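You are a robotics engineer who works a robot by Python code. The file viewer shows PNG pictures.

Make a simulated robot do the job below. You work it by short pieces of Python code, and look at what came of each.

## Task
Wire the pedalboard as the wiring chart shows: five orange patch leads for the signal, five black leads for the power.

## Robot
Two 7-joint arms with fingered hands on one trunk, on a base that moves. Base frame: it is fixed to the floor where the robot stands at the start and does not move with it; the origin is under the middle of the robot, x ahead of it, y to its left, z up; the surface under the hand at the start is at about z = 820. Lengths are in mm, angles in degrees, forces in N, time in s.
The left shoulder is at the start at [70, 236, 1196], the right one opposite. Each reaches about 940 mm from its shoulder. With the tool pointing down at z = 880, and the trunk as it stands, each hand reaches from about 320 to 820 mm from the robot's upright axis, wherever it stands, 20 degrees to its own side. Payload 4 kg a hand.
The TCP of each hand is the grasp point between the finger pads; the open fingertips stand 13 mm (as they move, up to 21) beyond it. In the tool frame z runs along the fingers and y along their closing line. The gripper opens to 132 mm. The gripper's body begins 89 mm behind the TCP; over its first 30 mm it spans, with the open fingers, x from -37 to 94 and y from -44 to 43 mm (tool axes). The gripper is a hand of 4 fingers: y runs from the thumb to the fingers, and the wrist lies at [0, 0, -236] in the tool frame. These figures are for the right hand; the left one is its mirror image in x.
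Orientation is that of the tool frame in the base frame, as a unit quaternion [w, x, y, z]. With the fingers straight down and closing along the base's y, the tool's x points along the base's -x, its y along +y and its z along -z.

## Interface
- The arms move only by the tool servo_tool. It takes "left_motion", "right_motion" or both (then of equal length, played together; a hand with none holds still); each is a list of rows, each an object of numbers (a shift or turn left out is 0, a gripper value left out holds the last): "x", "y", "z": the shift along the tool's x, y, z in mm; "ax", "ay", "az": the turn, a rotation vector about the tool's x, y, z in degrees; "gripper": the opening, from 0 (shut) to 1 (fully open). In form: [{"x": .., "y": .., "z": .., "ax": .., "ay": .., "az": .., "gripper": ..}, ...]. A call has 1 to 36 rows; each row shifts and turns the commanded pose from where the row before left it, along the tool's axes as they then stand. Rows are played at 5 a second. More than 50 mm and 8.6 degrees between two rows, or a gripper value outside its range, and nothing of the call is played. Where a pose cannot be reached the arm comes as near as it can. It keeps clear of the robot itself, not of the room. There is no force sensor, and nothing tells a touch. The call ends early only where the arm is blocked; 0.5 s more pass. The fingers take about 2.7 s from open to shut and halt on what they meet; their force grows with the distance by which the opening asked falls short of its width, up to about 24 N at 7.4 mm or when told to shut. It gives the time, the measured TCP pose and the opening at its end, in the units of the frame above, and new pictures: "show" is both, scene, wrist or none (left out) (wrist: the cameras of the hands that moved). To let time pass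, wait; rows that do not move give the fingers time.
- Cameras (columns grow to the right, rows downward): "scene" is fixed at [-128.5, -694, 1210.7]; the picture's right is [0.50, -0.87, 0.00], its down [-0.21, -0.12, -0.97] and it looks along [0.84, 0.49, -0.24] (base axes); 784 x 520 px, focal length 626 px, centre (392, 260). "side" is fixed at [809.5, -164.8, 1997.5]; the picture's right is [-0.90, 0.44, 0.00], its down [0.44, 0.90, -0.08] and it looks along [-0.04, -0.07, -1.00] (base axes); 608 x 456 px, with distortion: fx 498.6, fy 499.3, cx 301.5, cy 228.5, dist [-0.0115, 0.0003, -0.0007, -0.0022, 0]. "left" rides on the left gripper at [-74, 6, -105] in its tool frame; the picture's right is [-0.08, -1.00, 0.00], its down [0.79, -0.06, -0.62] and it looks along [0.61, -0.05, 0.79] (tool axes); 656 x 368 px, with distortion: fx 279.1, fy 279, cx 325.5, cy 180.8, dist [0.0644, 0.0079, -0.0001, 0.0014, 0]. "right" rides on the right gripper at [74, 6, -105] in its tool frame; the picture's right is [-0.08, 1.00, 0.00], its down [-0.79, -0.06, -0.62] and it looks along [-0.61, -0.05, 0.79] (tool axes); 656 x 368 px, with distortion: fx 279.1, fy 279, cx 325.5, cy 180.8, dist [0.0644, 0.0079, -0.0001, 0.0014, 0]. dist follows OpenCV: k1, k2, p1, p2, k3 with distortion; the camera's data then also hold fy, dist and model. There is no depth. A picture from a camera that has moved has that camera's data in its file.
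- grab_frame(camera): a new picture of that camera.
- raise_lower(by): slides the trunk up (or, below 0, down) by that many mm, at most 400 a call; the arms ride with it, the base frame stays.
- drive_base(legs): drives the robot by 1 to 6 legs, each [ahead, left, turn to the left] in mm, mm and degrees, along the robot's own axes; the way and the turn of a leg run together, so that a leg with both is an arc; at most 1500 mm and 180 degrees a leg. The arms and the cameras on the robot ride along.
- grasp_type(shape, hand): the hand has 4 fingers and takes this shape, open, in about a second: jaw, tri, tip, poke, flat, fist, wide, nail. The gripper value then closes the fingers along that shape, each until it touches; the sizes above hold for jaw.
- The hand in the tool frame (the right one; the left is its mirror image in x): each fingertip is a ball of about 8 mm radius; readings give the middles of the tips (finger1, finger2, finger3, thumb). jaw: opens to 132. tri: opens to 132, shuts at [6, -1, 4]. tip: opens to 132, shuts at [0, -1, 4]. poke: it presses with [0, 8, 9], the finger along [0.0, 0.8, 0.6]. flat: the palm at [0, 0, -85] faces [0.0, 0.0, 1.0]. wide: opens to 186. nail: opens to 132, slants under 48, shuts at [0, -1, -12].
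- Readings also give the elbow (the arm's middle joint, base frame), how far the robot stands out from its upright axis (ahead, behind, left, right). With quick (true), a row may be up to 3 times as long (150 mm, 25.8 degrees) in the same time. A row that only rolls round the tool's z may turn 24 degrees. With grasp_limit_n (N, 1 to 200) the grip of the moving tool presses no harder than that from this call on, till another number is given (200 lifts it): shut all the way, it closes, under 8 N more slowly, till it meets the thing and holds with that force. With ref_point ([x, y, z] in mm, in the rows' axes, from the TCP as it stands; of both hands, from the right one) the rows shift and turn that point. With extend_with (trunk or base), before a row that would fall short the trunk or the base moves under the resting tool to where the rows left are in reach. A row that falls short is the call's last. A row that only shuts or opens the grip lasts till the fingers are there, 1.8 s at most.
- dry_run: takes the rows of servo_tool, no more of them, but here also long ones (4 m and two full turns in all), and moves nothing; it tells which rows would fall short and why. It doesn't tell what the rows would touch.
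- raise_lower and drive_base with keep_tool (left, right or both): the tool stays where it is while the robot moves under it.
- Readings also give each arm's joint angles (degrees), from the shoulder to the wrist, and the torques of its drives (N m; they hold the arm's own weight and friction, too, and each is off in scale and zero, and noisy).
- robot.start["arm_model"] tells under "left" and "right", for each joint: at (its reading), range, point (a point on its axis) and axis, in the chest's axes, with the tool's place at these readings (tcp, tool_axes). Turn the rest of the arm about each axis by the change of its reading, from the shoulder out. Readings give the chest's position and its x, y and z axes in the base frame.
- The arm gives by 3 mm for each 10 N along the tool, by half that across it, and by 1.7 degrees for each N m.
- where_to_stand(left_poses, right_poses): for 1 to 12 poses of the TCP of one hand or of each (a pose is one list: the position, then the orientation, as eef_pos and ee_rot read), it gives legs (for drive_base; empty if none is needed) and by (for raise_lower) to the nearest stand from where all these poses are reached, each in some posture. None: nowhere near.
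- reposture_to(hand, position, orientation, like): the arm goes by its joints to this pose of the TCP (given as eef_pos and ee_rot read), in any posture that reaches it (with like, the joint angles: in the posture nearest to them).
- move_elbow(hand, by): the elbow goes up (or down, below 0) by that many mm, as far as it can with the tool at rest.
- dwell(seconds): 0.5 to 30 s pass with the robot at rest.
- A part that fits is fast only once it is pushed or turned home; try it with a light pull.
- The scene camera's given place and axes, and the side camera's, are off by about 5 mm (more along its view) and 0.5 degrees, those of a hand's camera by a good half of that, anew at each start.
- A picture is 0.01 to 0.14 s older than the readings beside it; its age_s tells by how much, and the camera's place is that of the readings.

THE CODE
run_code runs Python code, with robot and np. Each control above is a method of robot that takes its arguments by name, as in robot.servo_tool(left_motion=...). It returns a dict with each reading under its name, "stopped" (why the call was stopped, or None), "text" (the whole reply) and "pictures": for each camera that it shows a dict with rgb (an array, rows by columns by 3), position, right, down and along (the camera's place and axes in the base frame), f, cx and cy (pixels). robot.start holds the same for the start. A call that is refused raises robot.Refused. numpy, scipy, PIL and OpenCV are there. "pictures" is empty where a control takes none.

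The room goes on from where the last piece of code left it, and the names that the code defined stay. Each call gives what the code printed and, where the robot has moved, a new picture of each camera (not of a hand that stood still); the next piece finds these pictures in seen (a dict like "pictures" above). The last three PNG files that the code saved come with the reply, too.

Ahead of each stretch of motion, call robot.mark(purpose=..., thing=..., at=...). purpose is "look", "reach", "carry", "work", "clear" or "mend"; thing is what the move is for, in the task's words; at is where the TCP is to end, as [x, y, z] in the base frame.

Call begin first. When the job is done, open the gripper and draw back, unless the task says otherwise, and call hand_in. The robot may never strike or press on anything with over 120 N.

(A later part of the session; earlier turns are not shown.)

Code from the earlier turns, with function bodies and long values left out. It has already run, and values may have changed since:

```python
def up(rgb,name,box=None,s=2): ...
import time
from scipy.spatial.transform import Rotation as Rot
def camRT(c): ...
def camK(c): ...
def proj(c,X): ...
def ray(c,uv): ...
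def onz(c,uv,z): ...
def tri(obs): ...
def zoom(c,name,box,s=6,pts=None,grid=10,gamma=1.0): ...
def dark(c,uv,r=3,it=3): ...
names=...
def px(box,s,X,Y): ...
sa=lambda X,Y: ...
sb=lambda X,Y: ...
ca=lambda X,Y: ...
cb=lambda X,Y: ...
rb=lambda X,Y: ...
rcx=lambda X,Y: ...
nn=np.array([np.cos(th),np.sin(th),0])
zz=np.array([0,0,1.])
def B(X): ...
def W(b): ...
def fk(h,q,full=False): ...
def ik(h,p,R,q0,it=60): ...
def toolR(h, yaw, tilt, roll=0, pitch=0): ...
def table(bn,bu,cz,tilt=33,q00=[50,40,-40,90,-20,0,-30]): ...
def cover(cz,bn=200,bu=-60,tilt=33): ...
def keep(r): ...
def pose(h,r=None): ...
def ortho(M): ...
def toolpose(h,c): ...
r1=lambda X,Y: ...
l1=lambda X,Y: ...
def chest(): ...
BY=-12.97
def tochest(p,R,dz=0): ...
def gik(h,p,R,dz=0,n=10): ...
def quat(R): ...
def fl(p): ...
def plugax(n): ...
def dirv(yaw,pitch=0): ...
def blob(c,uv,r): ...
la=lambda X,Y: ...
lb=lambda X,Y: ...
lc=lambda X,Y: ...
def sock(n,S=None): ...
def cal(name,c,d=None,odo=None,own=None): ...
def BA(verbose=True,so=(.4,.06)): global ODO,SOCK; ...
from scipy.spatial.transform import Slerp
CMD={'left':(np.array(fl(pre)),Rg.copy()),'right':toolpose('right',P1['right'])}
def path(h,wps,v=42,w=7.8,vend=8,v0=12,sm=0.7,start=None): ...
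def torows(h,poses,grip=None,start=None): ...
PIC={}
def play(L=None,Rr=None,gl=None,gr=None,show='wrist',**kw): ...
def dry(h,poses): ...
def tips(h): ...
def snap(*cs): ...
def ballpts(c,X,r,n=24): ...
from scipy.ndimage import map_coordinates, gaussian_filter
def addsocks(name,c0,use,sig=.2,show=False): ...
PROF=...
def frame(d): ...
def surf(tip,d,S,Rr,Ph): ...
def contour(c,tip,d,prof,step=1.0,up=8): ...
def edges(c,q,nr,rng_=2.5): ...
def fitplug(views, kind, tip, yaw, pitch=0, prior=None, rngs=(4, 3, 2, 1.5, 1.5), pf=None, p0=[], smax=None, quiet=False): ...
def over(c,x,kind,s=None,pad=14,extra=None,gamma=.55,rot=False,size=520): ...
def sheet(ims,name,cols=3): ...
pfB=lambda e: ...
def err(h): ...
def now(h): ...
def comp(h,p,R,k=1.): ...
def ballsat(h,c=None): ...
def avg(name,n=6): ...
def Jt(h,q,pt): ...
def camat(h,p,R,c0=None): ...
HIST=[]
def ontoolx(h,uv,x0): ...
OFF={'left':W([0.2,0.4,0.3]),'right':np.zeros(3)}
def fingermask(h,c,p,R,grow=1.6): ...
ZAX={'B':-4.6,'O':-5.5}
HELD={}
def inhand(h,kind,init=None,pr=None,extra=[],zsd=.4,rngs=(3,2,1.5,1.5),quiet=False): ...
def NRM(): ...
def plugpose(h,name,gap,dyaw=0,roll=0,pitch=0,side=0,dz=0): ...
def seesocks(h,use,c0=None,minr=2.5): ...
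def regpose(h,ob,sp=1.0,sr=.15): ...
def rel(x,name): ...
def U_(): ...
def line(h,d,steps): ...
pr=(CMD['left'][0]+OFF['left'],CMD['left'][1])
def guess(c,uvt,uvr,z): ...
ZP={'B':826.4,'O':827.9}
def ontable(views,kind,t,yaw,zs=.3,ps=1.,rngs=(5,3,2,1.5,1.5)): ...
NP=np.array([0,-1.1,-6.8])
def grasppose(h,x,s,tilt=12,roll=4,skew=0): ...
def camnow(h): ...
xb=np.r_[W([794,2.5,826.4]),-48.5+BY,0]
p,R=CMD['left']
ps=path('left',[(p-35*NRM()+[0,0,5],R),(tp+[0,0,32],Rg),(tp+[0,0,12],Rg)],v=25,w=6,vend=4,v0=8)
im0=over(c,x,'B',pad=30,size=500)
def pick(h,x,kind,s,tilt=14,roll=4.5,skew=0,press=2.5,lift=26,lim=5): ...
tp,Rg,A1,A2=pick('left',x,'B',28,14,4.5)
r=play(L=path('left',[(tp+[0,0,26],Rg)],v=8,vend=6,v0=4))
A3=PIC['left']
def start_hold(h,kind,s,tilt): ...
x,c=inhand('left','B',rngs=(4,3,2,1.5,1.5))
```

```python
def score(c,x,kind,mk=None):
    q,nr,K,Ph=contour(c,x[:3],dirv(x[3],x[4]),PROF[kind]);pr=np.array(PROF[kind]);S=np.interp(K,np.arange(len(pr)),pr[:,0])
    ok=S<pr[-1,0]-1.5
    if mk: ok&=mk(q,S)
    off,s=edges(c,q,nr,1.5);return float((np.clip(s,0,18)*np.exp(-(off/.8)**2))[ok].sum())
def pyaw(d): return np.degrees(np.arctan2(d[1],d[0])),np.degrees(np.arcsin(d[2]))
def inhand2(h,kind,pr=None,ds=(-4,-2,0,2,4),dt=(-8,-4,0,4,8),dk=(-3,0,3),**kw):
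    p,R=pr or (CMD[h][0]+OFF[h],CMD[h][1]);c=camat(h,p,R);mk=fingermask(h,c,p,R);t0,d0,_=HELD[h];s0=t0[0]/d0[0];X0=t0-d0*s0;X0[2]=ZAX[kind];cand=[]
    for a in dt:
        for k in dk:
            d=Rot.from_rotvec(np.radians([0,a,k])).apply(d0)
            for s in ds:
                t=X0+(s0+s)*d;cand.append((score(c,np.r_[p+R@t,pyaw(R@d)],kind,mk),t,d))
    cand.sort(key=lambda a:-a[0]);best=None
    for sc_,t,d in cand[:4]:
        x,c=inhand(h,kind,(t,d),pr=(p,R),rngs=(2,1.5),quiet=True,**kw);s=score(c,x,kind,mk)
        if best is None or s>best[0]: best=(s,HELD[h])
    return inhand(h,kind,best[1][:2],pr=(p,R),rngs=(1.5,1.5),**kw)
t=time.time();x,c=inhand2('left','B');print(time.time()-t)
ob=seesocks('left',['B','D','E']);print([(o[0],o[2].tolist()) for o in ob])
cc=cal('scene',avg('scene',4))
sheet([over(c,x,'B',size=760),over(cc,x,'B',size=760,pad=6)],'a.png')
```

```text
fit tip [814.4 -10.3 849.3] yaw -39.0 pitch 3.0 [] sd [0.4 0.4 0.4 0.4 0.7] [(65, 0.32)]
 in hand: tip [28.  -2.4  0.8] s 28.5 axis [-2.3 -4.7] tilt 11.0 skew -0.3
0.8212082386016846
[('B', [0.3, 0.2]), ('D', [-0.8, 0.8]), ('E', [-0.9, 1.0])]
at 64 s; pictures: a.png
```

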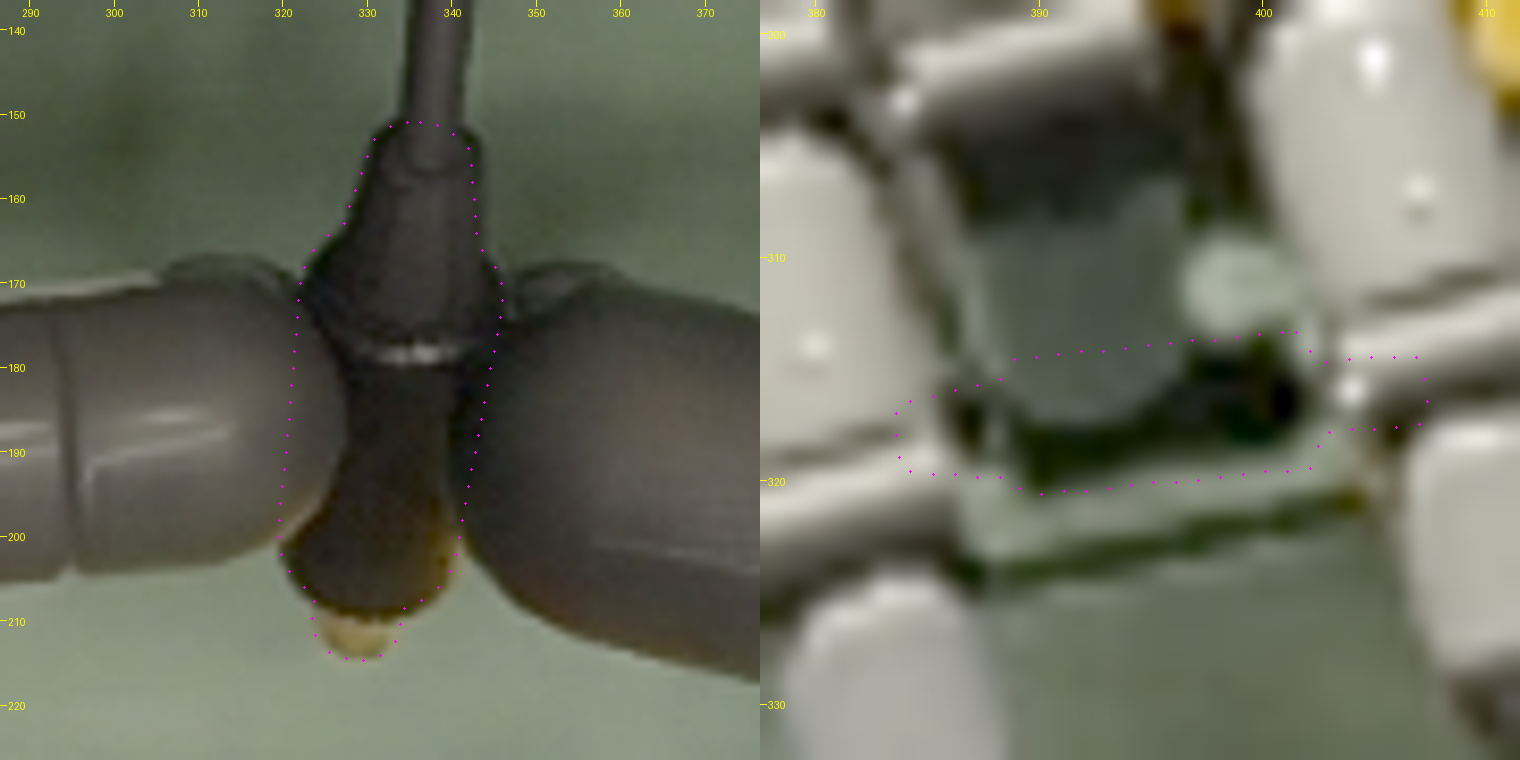

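```python
ZAX['B']=-5.1
x,c=inhand('left','B',rngs=(1.5,1.5))
def vis(h,pr=None,marg=3):
    # sockets likely unhidden: checked by the blob's ring contrast and a small shift
    out=[]
    for o in seesocks(h,[n for n in names if n not in FULL and (B(sock(n))-B(CMD[h][0]))[:2].__abs__().max()<260]):
        if np.abs(o[2]).max()<7: out.append(o)
    return out
FULL=set()
def blob2(c0,c,n):
    # fit the socket's dark disc as a projected circle with a free shift; returns centre and quality
    X=sock(n);r0=3.35 if (len(n)==1 or n.endswith('9V')) else 3.95;ph=np.linspace(0,2*np.pi,32,endpoint=False)
    ring=lambda r:proj(c,X+r*(np.outer(np.cos(ph),U_())+np.outer(np.sin(ph),zz)))
    if (X-c['position'])@c['along']<30: return None
    u0=proj(c,X)[0];H,Wd=c0['rgb'].shape[:2]
    ri,ro,r1=ring(r0*.62),ring(r0*1.75),ring(r0)
    if ro.min()<2 or ro[:,0].max()>Wd-3 or ro[:,1].max()>H-3: return None
    g=c0.setdefault('_g',None)
    if g is None: g=c0['_g']=gaussian_filter(c0['rgb'].astype(float).max(2),.4)
    smp=lambda P_:map_coordinates(g,[P_[...,1],P_[...,0]],order=1,mode='nearest')
    sh=np.stack(np.meshgrid(np.arange(-8,8.1,.5),np.arange(-8,8.1,.5)),-1).reshape(-1,1,2)
    con=smp(ro+sh)-smp(ri+sh);sc_=np.percentile(con,12,axis=1)+.3*con.mean(1)-.15*np.linalg.norm(sh[:,0],axis=1);k=sc_.argmax();d=sh[k,0]
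    lo=np.median(smp(ri+d));hi=np.median(smp(ro+d))
    if np.percentile(con[k],12)<max(14,.45*(hi-lo)): return None
    for _ in range(3):
        t=np.linspace(.55,1.45,28);P_=u0+d+t[None,:,None]*(r1-u0)[:,None];v=smp(P_);mid=(lo+np.minimum(v.max(1),hi*1.1))/2
        w=np.clip((mid[:,None]-v)/(hi-lo)*3+.5,0,1);te=t[0]+w.sum(1)*(t[1]-t[0]);rv=r1-u0;L=np.linalg.norm(rv,axis=1)
        A=np.c_[rv/L[:,None]**2,np.ones(32)];wt=np.ones(32)
        for _2 in range(3):
            s=np.linalg.lstsq(A*wt[:,None],te*wt,rcond=None)[0];e=(A@s-te)*L;wt=1/(1+(e/.3)**2)
        d=d+s[:2]
    return n,u0+d,d.round(1),float(np.std(e))
def look(h,use=None,sp=1.3,sr=.15,quiet=False):
    c=camnow(h);ob=[blob2(PIC[h],c,n) for n in (use or names) if n not in FULL and np.linalg.norm(sock(n)-c['position'])<420];ob=[o for o in ob if o and o[3]<.6]
    if not ob: print(' no sockets seen');return (CMD[h][0]+OFF[h],CMD[h][1]),ob
    return regpose(h,ob,sp,sr),ob
tp,Rg=plugpose('left','DELAY_9V',16,0,35)
robot.mark(purpose='carry',thing='black power lead to DELAY 9V',at=fl(tp))
p,R=CMD['left'];Rm=Slerp([0,1],Rot.from_matrix([R,Rg]))(.35).as_matrix()
ps=path('left',[(W([800,70,915]),Rm),(tp-32*NRM(),Rg),(tp,Rg)],v=35,vend=4,v0=8)
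dry('left',ps)
r=play(L=ps,grasp_limit_n=20);print(r['left_fingertips'],r['left_joint torques'])
snap('left','scene');HIST.append(dict(PIC,cmd=dict(CMD)))
pr,ob=look('left');x,c=inhand2('left','B',pr);print('gap,side,up',rel(x,'DELAY_9V').round(2))
cc=cal('scene',PIC['scene'])
sheet([over(c,x,'B',size=760,extra=proj(c,sock('DELAY_9V'))),over(cc,x,'B',size=760,pad=8,extra=proj(cc,sock('DELAY_9V')))],'a.png')
```

```text
fit tip [814.1 -10.  849.5] yaw -39.0 pitch 2.5 [] sd [0.4 0.4 0.4 0.4 0.7] [(64, 0.32)]
 in hand: tip [27.6 -2.4  0.5] s 28.2 axis [-2.2 -5.1] tilt 11.5 skew -0.3
dry 11 every row is in reach
left fingertips at the last pose, as now bent (base frame): [[830.0, -50.0, 969.0], [868.0, 16.0, 933.0], [875.0, -56.0, 977.0], [872.0, 35.0, 921.0]]
left rows 11 B [847.8 211.3 917.7] err [ 3.56 -0.34 -0.93] [ 0.06  0.06 -0.21] w 3.9 tips [-0.1, 8.9, -10.1] [0.1, -12.6, -11.3] q [ 58.  41. -68.  53. -62.  15.   6.] t 67.2
[[-23.1, 77.4, 3.5], [-0.1, 8.9, -10.1], [22.9, 78.0, 2.7], [0.1, -12.6, -11.3]] [21.28, 4.49, 9.28, 3.87, 0.58, 0.07, -0.08]
 reg d [ 2.35 -1.46 -0.17] [ 0.05  0.04 -0.15] res [('DELAY_IN', 0.1), ('DELAY_9V', 0.1), ('TUNER_IN', 0.0), ('TUNER_9V', 0.0), ('CHORUS_IN', 0.1), ('CHORUS_9V', 0.1), ('CHORUS_OUT', 0.1), ('FUZZ_IN', 0.2), ('FUZZ_9V', 0.2), ('A', 0.1), ('B', 0.1), ('C', 0.0), ('D', 0.2), ('E', 0.1)]
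fit tip [874.1 214.7 921.7] yaw -0.7 pitch -0.1 [] sd [0.5 0.4 0.4 0.4 0.8] [(51, 0.17)]
 in hand: tip [27.6 -2.2  0.5] s 28.2 axis [-2.  -5.1] tilt 11.4 skew -0.5
gap,side,up [13.61 -1.63 -0.08]
at 67 s; pictures: scene, left, side, a.png
```

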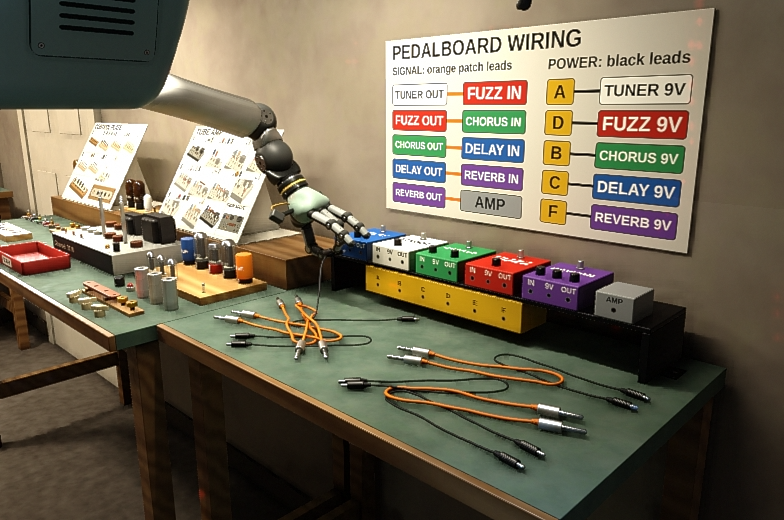

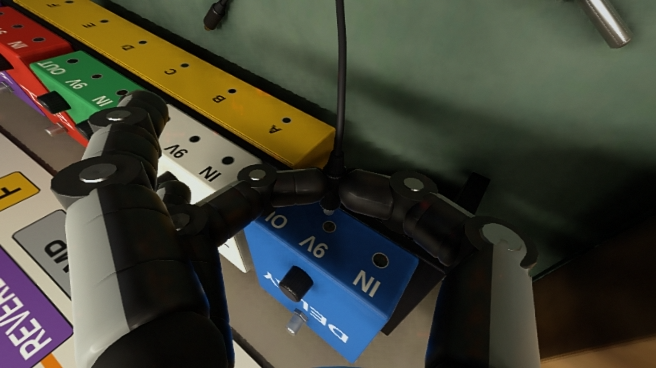

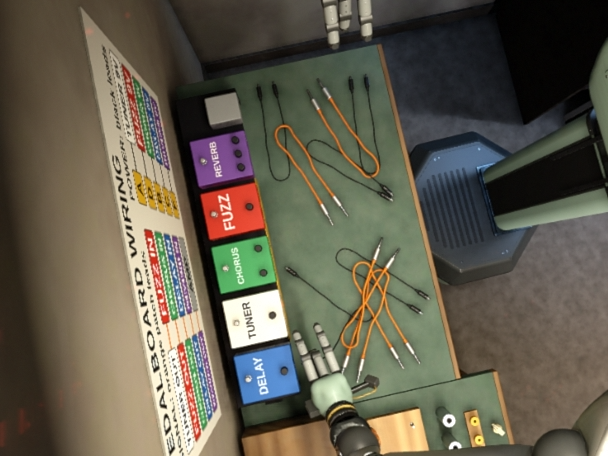

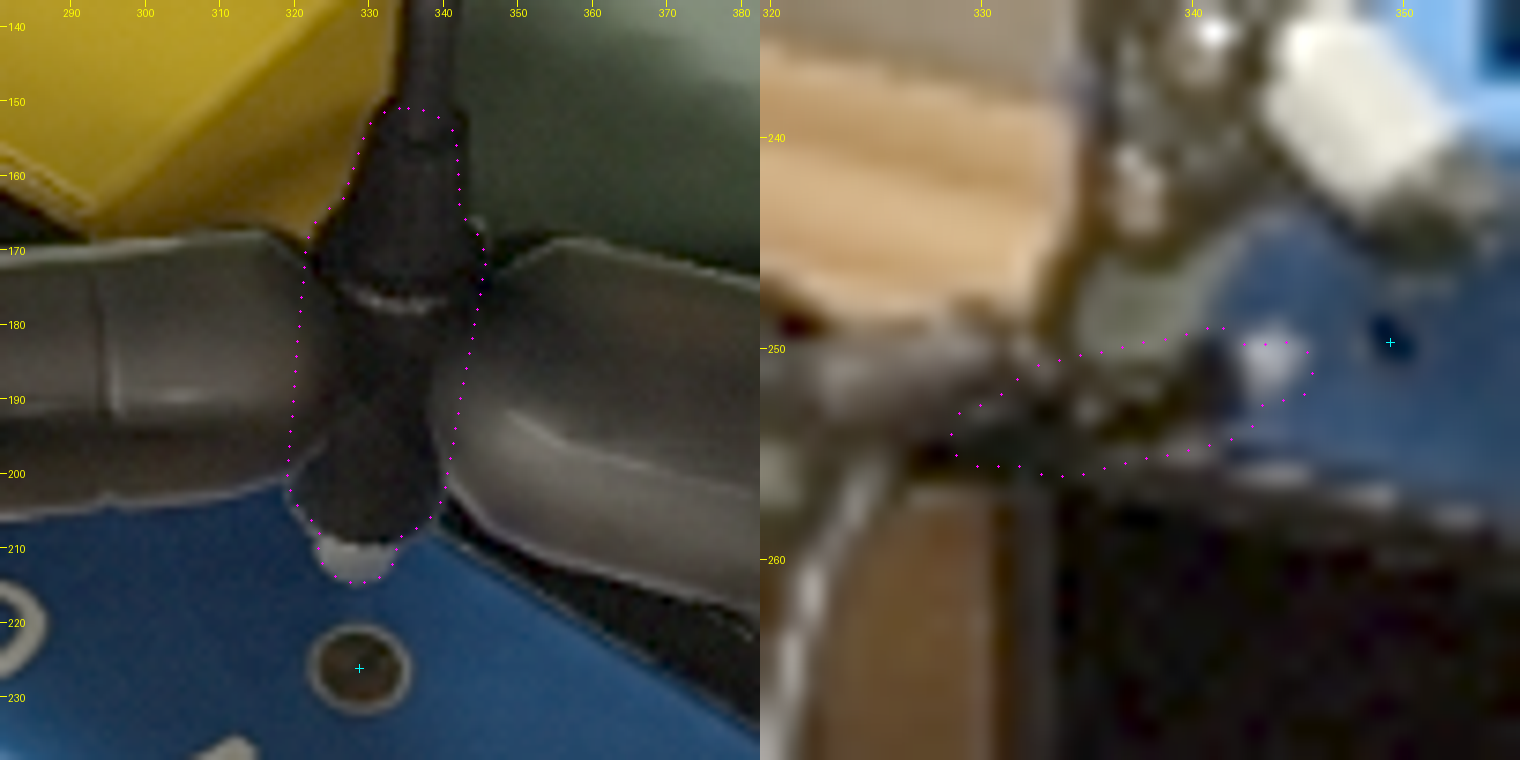

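```python
def side2(h): return {'left':('L','gl'),'right':('Rr','gr')}[h]
def mv(h,ps,g=None,**kw):
    K,G=side2(h);r=play(**{K:ps,G:g},**kw);snap(h);HIST.append((h,PIC[h],CMD[h]));return r
def advance(h,e,gap,steps=(1,1,1),bias=(0,0)):
    p,R=CMD[h];lat=-(e[1]-bias[0])*U_()-(e[2]-bias[1])*zz;s=np.cumsum(steps)/np.sum(steps);k=np.minimum(1,(np.arange(len(s))+1)/max(1,len(s)-1))
    return [(p+lat*b+(e[0]-gap)*a*NRM(),R) for a,b in zip(s,k)]
robot.mark(purpose='work',thing='black power lead into DELAY 9V',at=fl(CMD['left'][0]+23*NRM()))
r=mv('left',advance('left',rel(x,'DELAY_9V'),3.5));print(r['left_joint torques'])
FULL.add('DELAY_9V')
pr,ob=look('left');x,c=inhand2('left','B',pr);print('gap,side,up',rel(x,'DELAY_9V').round(2))
cc=cal('scene',avg('scene',4))
sheet([over(c,x,'B',size=760,extra=proj(c,sock('DELAY_9V'))),over(cc,x,'B',size=760,pad=8,extra=proj(cc,sock('DELAY_9V')))],'a.png')
```

```text
left rows 3 B [856.  213.7 918.7] err [ 1.64  0.65 -0.03] [ 0.01  0.03 -0.1 ] w 3.9 tips [-0.1, 8.9, -10.1] [0.1, -12.6, -11.3] q [ 60.  39. -69.  49. -62.  17.   5.] t 68.3
[22.69, 3.26, 8.31, 3.43, 0.39, 0.23, -0.15]
 reg d [ 0.39 -1.45 -0.02] [ 0.07  0.03 -0.16] res [('DELAY_IN', 0.0), ('TUNER_IN', 0.1), ('TUNER_9V', 0.0), ('CHORUS_IN', 0.1), ('CHORUS_9V', 0.2), ('CHORUS_OUT', 0.1), ('FUZZ_IN', 0.1), ('A', 0.0), ('B', 0.2), ('C', 0.1), ('D', 0.1), ('E', 0.1)]
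fit tip [881.7 218.7 926.2] yaw 4.2 pitch 8.9 [] sd [0.5 0.3 0.4 0.5 0.9] [(60, 0.27)]
 in hand: tip [28.1 -1.9 -4.5] s 28.1 axis [-2.2 -5.1] tilt 1.3 skew 0.6
gap,side,up [6.01 2.49 4.4 ]
at 68 s; pictures: scene, left, side, a.png
```

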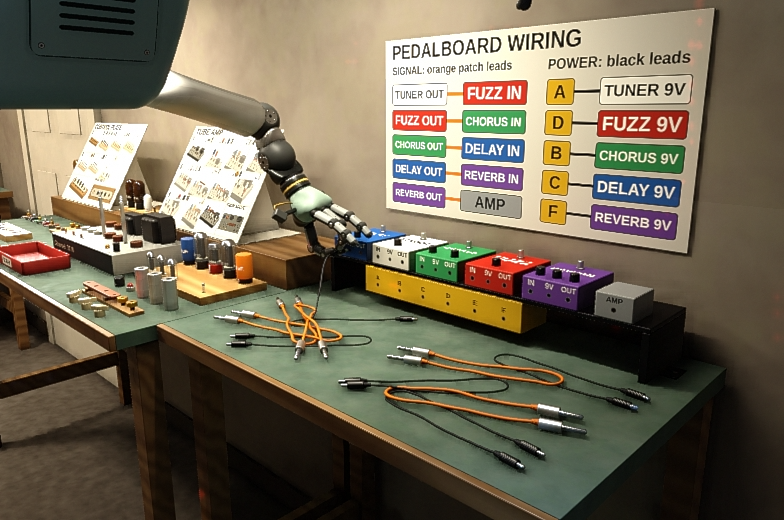

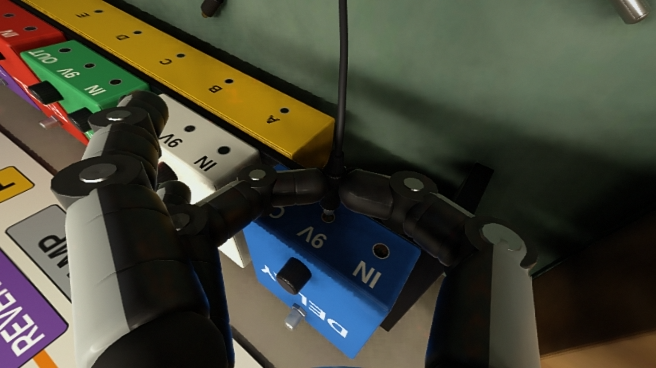

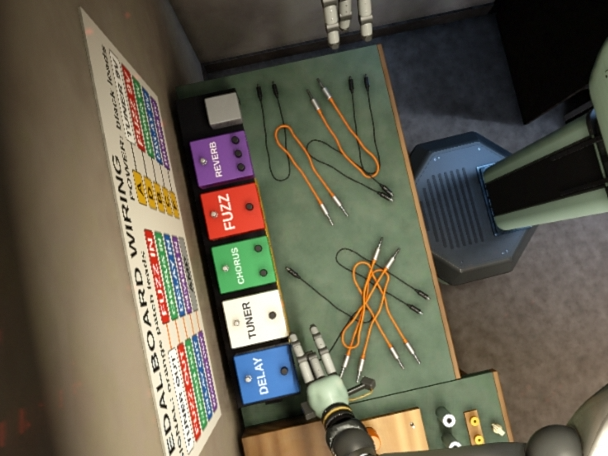

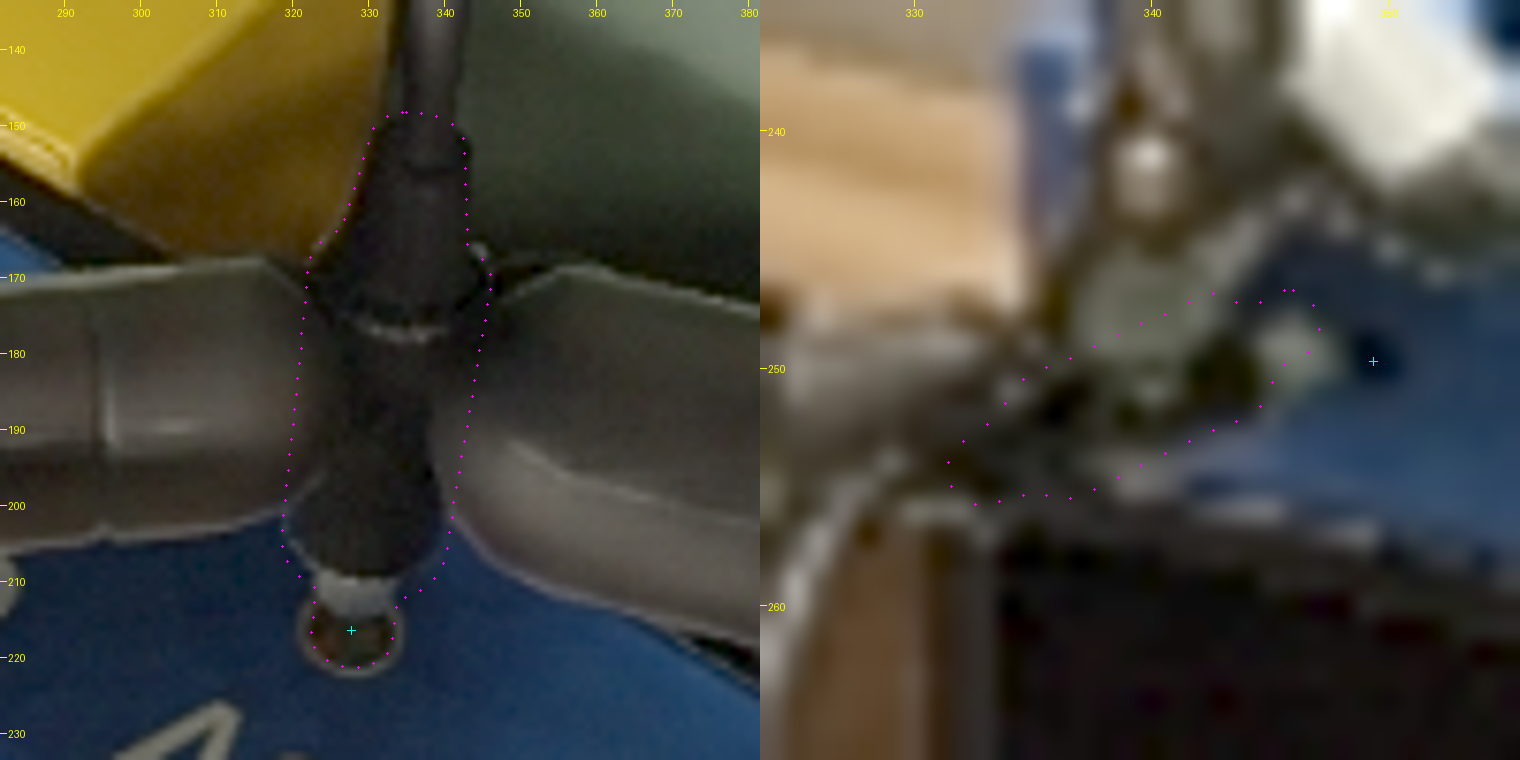

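```python
_d=np.array([np.cos(np.radians(11.4)),np.sin(np.radians(-.5)),np.sin(np.radians(11.4))]);HELD['left']=(np.array([27.6,-2.2,0.5]),_d/np.linalg.norm(_d),'B')
def xof(h,pr):
    t,d,_=HELD[h];return np.r_[pr[0]+pr[1]@t,pyaw(pr[1]@d)]
x=xof('left',pr);e=rel(x,'DELAY_9V');print(e.round(2));A0=PIC['left']
r=mv('left',advance('left',e,-2.5,(1,1,1,1)));print(r['left_joint torques'])
pr,ob=look('left');x=xof('left',pr);print(rel(x,'DELAY_9V').round(2));c=camat('left',*pr)
sheet([zoom(A0,None,(290,140,380,230),7,gamma=.6),zoom(PIC['left'],None,(290,140,380,230),7,gamma=.6)],'a.png')
```

```text
[ 5.5  -0.08  0.12]
left rows 4 B [863.2 211.8 918.6] err [ 0.82 -1.3  -0.05] [-0.07  0.04 -0.19] w 3.9 tips [-0.1, 8.9, -10.1] [0.1, -12.6, -11.3] q [ 61.  37. -70.  45. -62.  18.   4.] t 69.3
[23.68, 3.47, 8.83, 3.73, 0.88, 0.24, -0.06]
 reg d [-0.37 -1.58  0.44] [ 0.06  0.07 -0.21] res [('DELAY_IN', 0.1), ('TUNER_IN', 0.0), ('TUNER_9V', 0.1), ('CHORUS_IN', 0.2), ('CHORUS_9V', 0.3), ('CHORUS_OUT', 0.1), ('FUZZ_IN', 0.2), ('A', 0.1), ('B', 0.1), ('C', 0.1), ('D', 0.0)]
[-1.75 -0.16  0.44]
at 69 s; pictures: scene, left, side, a.png
```

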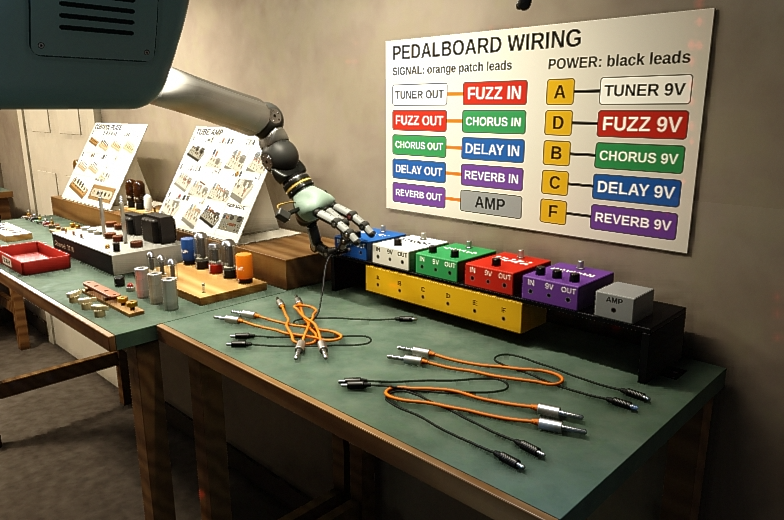

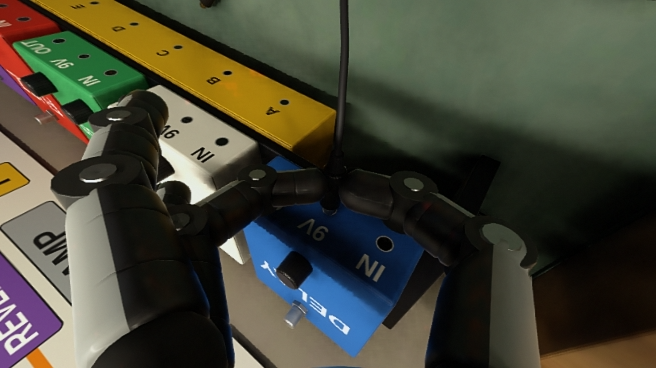

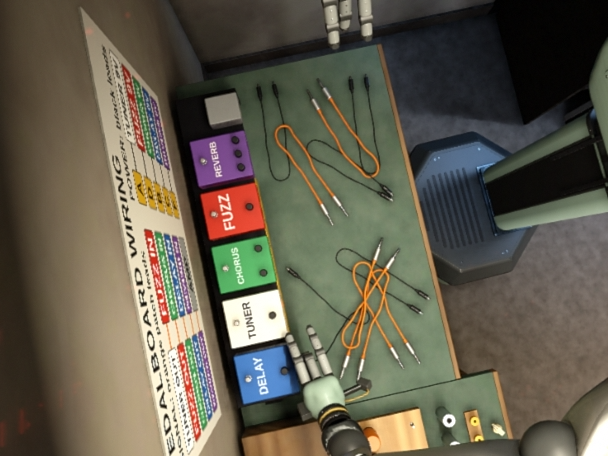

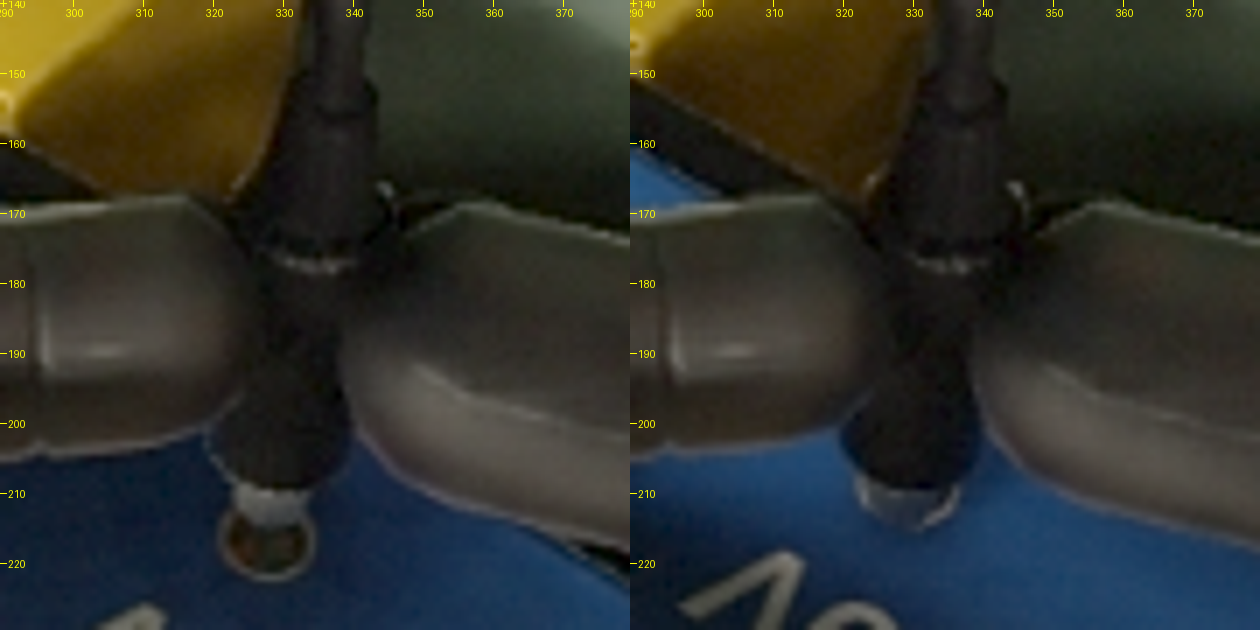

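```python
def circ(c,n,r,k=16):
    ph=np.linspace(0,2*np.pi,k,endpoint=False);return proj(c,sock(n)+r*(np.outer(np.cos(ph),U_())+np.outer(np.sin(ph),zz)))
avg('left',6)
print(proj(c,sock('DELAY_9V')))
sheet([zoom(PIC['left'],None,(314,196,344,226),25,gamma=.6,grid=5),zoom(PIC['left'],None,(314,196,344,226),25,circ(c,'DELAY_9V',3.35),gamma=.6,grid=5),zoom(A0,None,(314,196,344,226),25,gamma=.6,grid=5),zoom(avg('scene',6),None,(334,238,358,262),31,proj(cc,sock('DELAY_9V')),gamma=.7,grid=5)],'a.png',2)
```

```text
[[329.21366233 208.64141215]]
at 69 s; pictures: a.png
```

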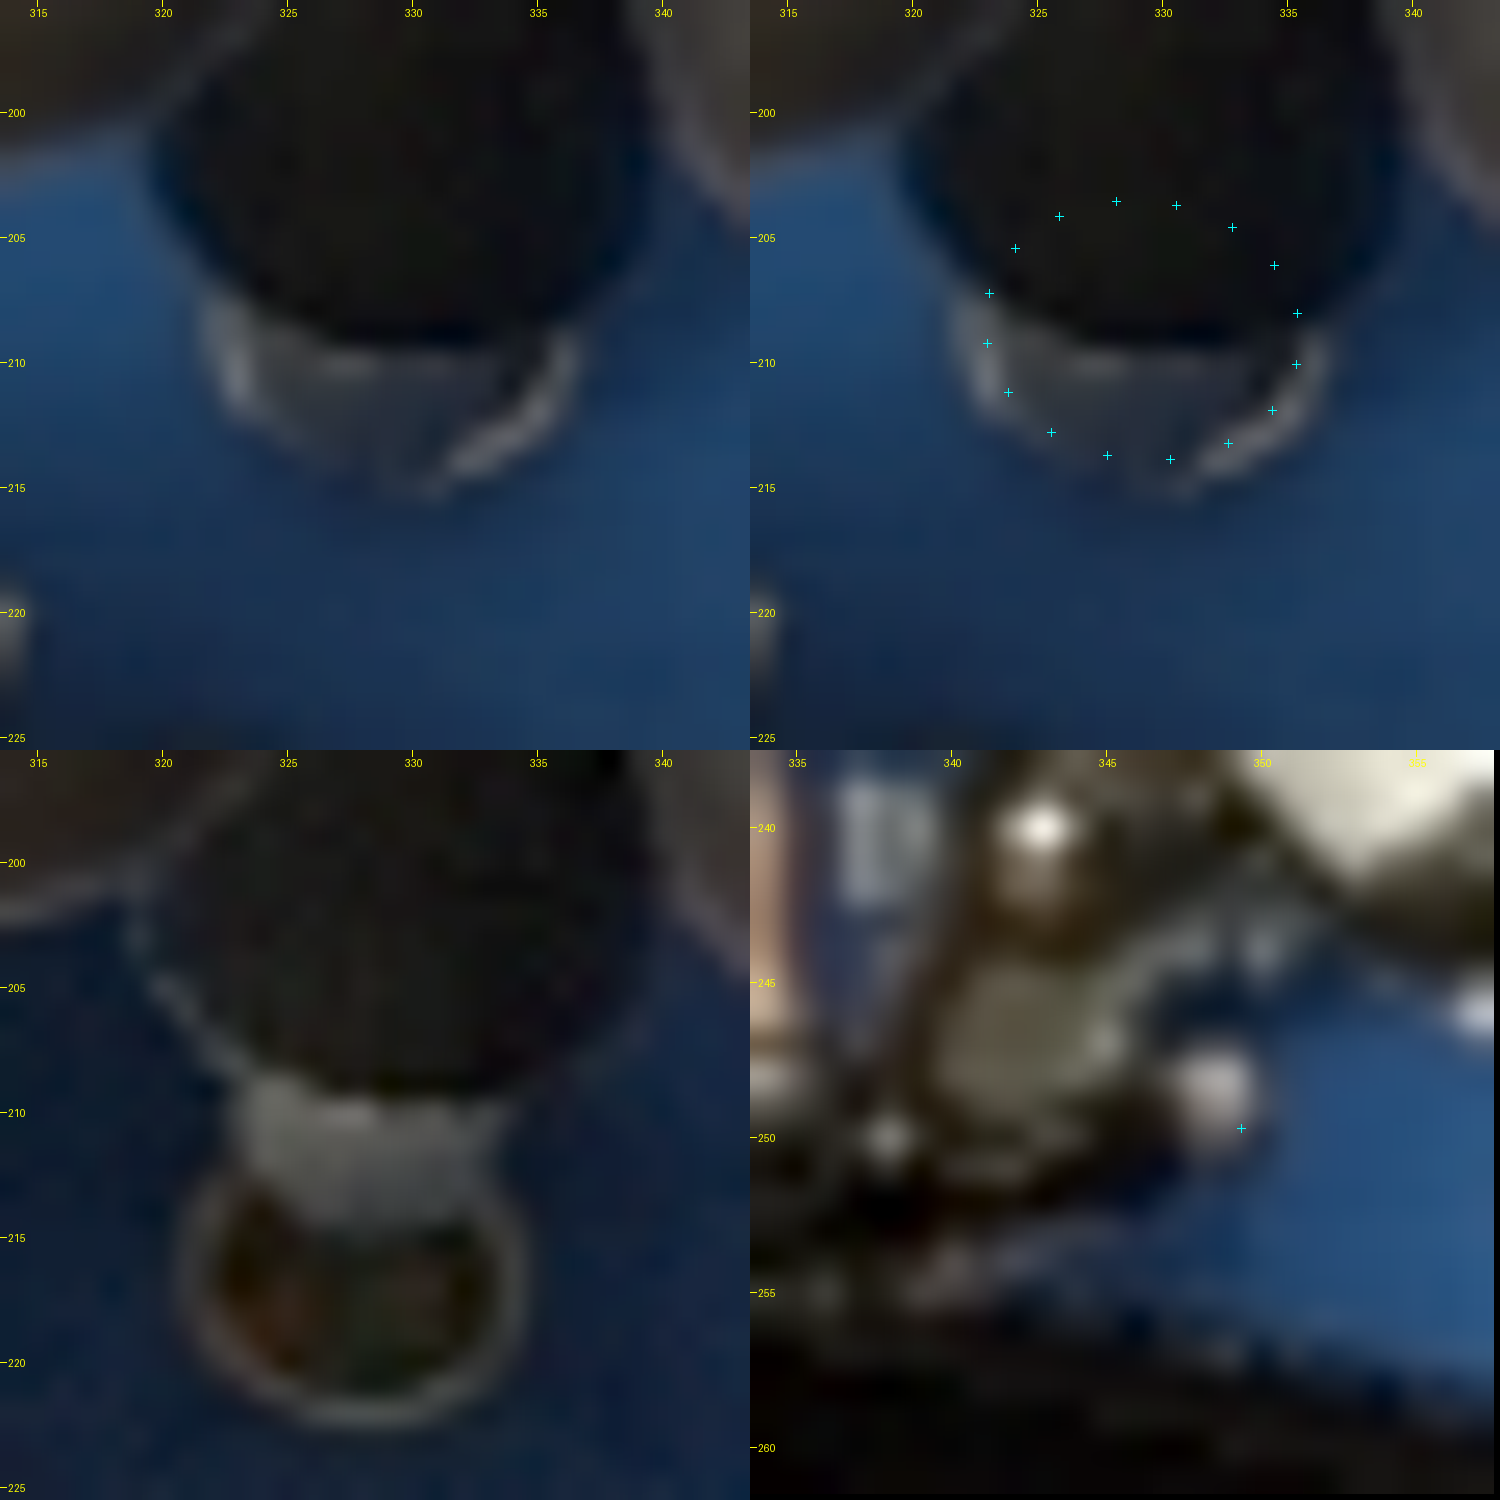

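```python
def shiftray(h,dz):
    t,d,k=HELD[h];v=t-camat(h,np.zeros(3),np.eye(3))['position'];HELD[h]=(t+v*dz/v[2],d,k)
shiftray('left',-1.1);ZAX['B']=-6.2
e=rel(xof('left',pr),'DELAY_9V');print(e.round(2));A0=PIC['left']
p,R=CMD['left'];lat=-e[1]*U_()-e[2]*zz
r=mv('left',[(p+lat,R),(p+lat+1.5*NRM(),R),(p+lat+3.5*NRM(),R)]);print(r['left_joint torques'])
pr,ob=look('left');x=xof('left',pr);print(rel(x,'DELAY_9V').round(2));c=camat('left',*pr)
sheet([zoom(A0,None,(295,145,375,225),9,gamma=.6),zoom(PIC['left'],None,(295,145,375,225),9,circ(c,'DELAY_9V',3.35,8),gamma=.6)],'a.png')
```

```text
[-0.49  0.27  1.2 ]
left rows 3 B [864.1 213.1 918.4] err [-1.82  0.38  0.94] [-0.04  0.04 -0.34] w 3.1 tips [-0.1, 8.9, -10.1] [0.1, -12.6, -11.3] q [ 62.  36. -71.  43. -62.  19.   3.] t 70.4
[24.1, 3.42, 8.42, 2.5, 1.25, -0.14, -0.13]
 reg d [-1.36 -1.04  0.38] [ 0.01  0.03 -0.25] res [('DELAY_IN', 0.1), ('TUNER_IN', 0.1), ('TUNER_9V', 0.1), ('CHORUS_IN', 0.4), ('CHORUS_9V', 0.1), ('CHORUS_OUT', 0.1), ('FUZZ_IN', 0.0), ('A', 0.1), ('B', 0.0), ('C', 0.0), ('D', 0.2)]
[-2.99  0.51 -0.04]
at 70 s; pictures: scene, side, a.png
```

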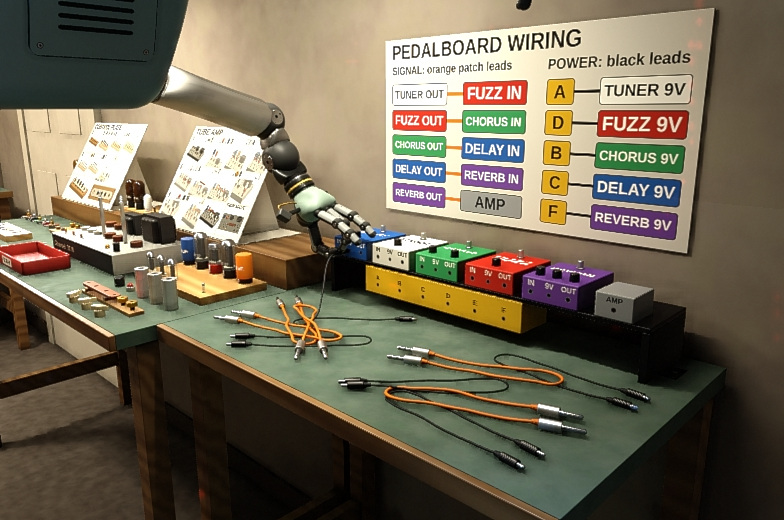

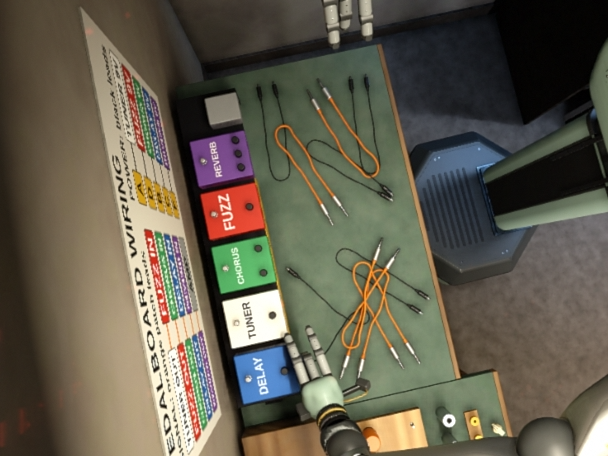

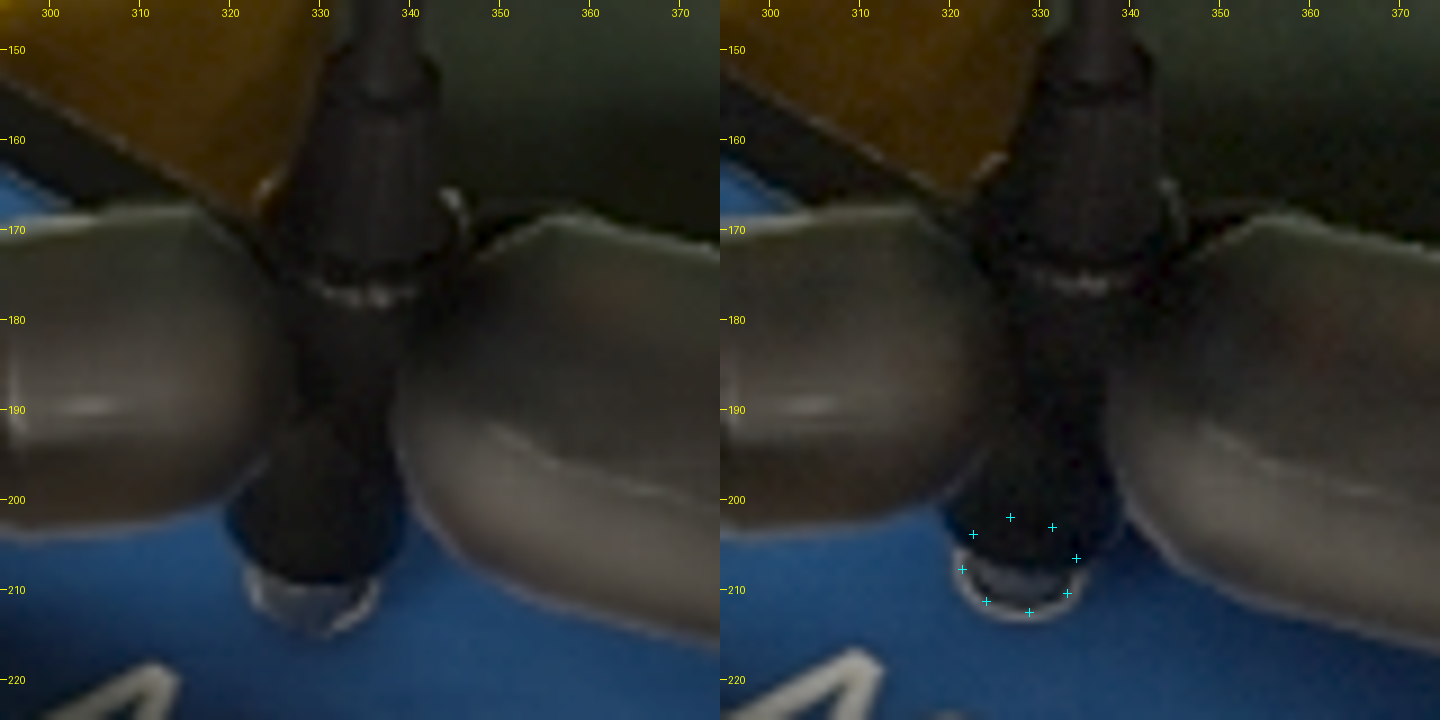

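```python
def dn(h):
    z=CMD[h][1][:,2];n=NRM();v=z-n*(z@n);return v/np.linalg.norm(v)
A0=PIC['left'];p,R=CMD['left'];b=0.7*dn('left')
r=mv('left',[(p+b+1.5*NRM(),R),(p+b+4.5*NRM(),R)]);print(r['left_joint torques'])
pr,ob=look('left');x=xof('left',pr);print(rel(x,'DELAY_9V').round(2));c=camat('left',*pr)
sheet([zoom(A0,None,(295,145,375,225),9,gamma=.5),zoom(PIC['left'],None,(295,145,375,225),9,circ(c,'DELAY_9V',3.35,8),gamma=.5)],'a.png')
```

```text
left rows 2 B [869.9 212.6 917.9] err [-0.52  0.27  1.09] [-0.04  0.11  0.1 ] w 3.0 tips [-0.1, 8.9, -10.1] [0.1, -12.6, -11.3] q [ 63.  35. -72.  40. -63.  20.   2.] t 71.3
[25.35, 4.39, 8.39, 1.83, 2.19, -0.51, -0.06]
 reg d [-2.63 -0.97  0.48] [-0.02  0.15 -0.05] res [('TUNER_IN', 0.1), ('TUNER_9V', 0.0), ('CHORUS_IN', 0.2), ('CHORUS_9V', 0.3), ('CHORUS_OUT', 0.1), ('A', 0.1), ('B', 0.1), ('C', 0.2), ('D', 0.1)]
[-6.21  0.25 -0.58]
at 71 s; pictures: scene, left, side, a.png
```

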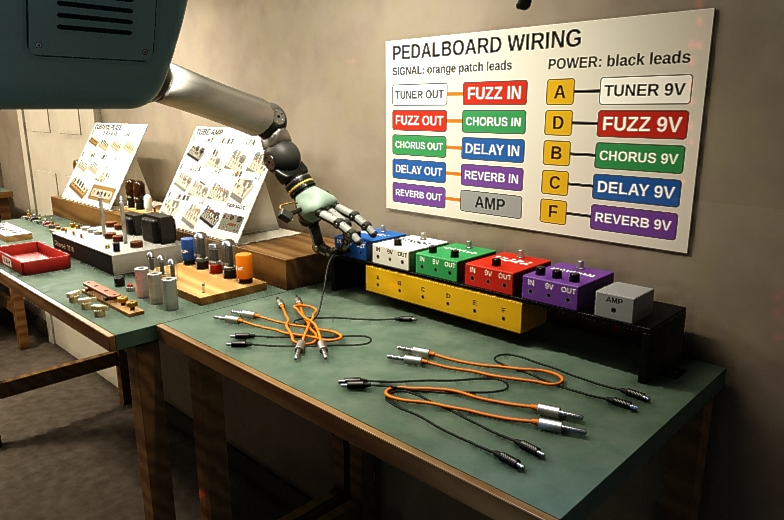

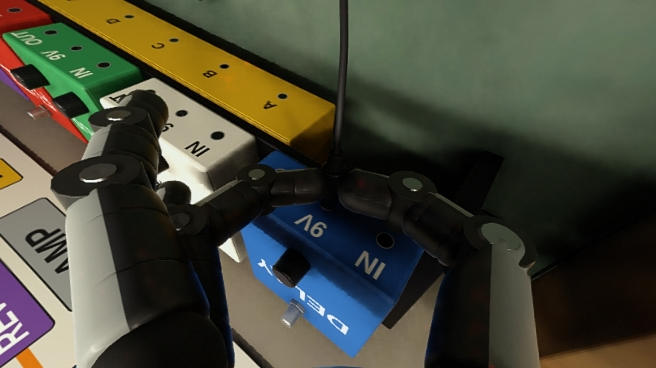

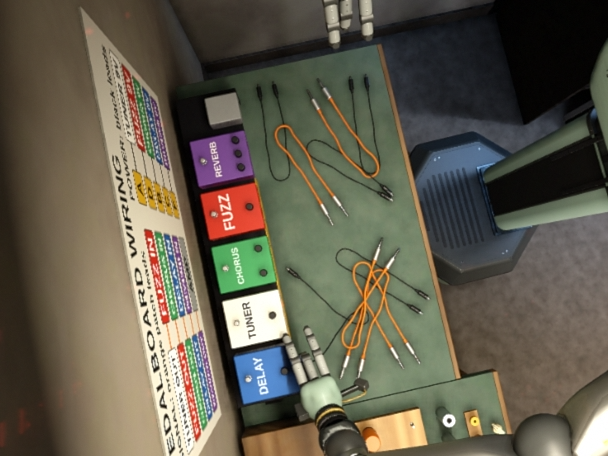

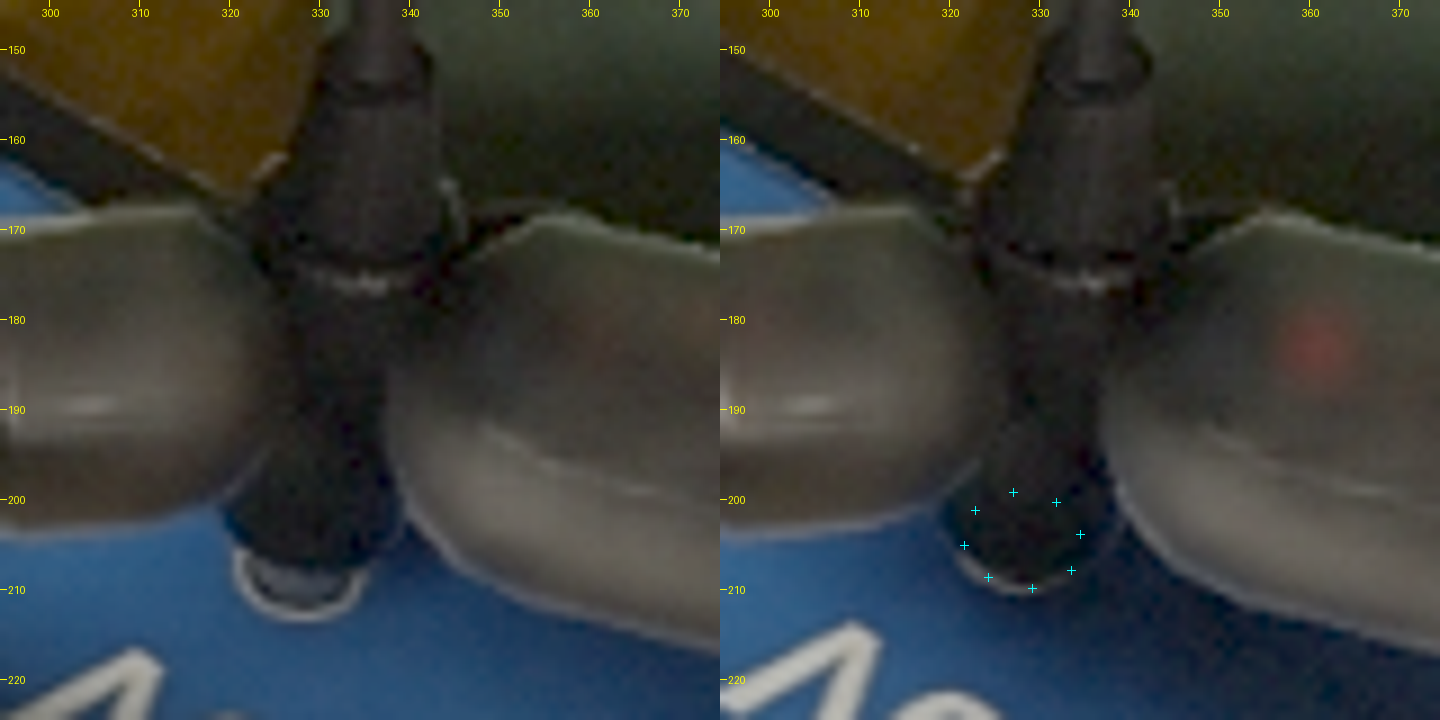

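```python
A0=PIC['left'];p,R=CMD['left'];b=0.3*dn('left')
r=mv('left',[(p+b+2*NRM(),R),(p+b+4.5*NRM(),R)]);print(r['left_joint torques'])
pr,ob=look('left',sp=2);x=xof('left',pr);print(rel(x,'DELAY_9V').round(2));c=camat('left',*pr)
sheet([zoom(A0,None,(295,145,375,225),9,gamma=.5),zoom(PIC['left'],None,(295,145,375,225),9,circ(c,'DELAY_9V',5.4,12),gamma=.5),zoom(avg('side',4),None,(285,355,335,405),14,gamma=.6),zoom(avg('scene',4),None,(328,230,368,270),18,gamma=.6)],'a.png',2)
```

```text
left rows 2 B [874.3 212.1 917. ] err [-0.55  0.04  0.38] [-0.09  0.23 -0.05] w 3.0 tips [-0.1, 8.9, -10.1] [0.0, -12.5, -13.2] q [ 64.  33. -73.  37. -63.  21.   1.] t 72.1
[25.01, 3.61, 8.67, 2.45, 2.58, -0.72, -0.05]
 reg d [-2.45 -0.96  0.42] [-0.03  0.18  0.02] res [('TUNER_IN', 0.0), ('TUNER_9V', 0.0), ('CHORUS_IN', 0.1), ('CHORUS_9V', 0.2), ('CHORUS_OUT', 0.3), ('A', 0.1), ('B', 0.1), ('C', 0.1), ('D', 0.3)]
[-10.88   0.12  -0.9 ]
at 72 s; pictures: scene, left, side, a.png
```

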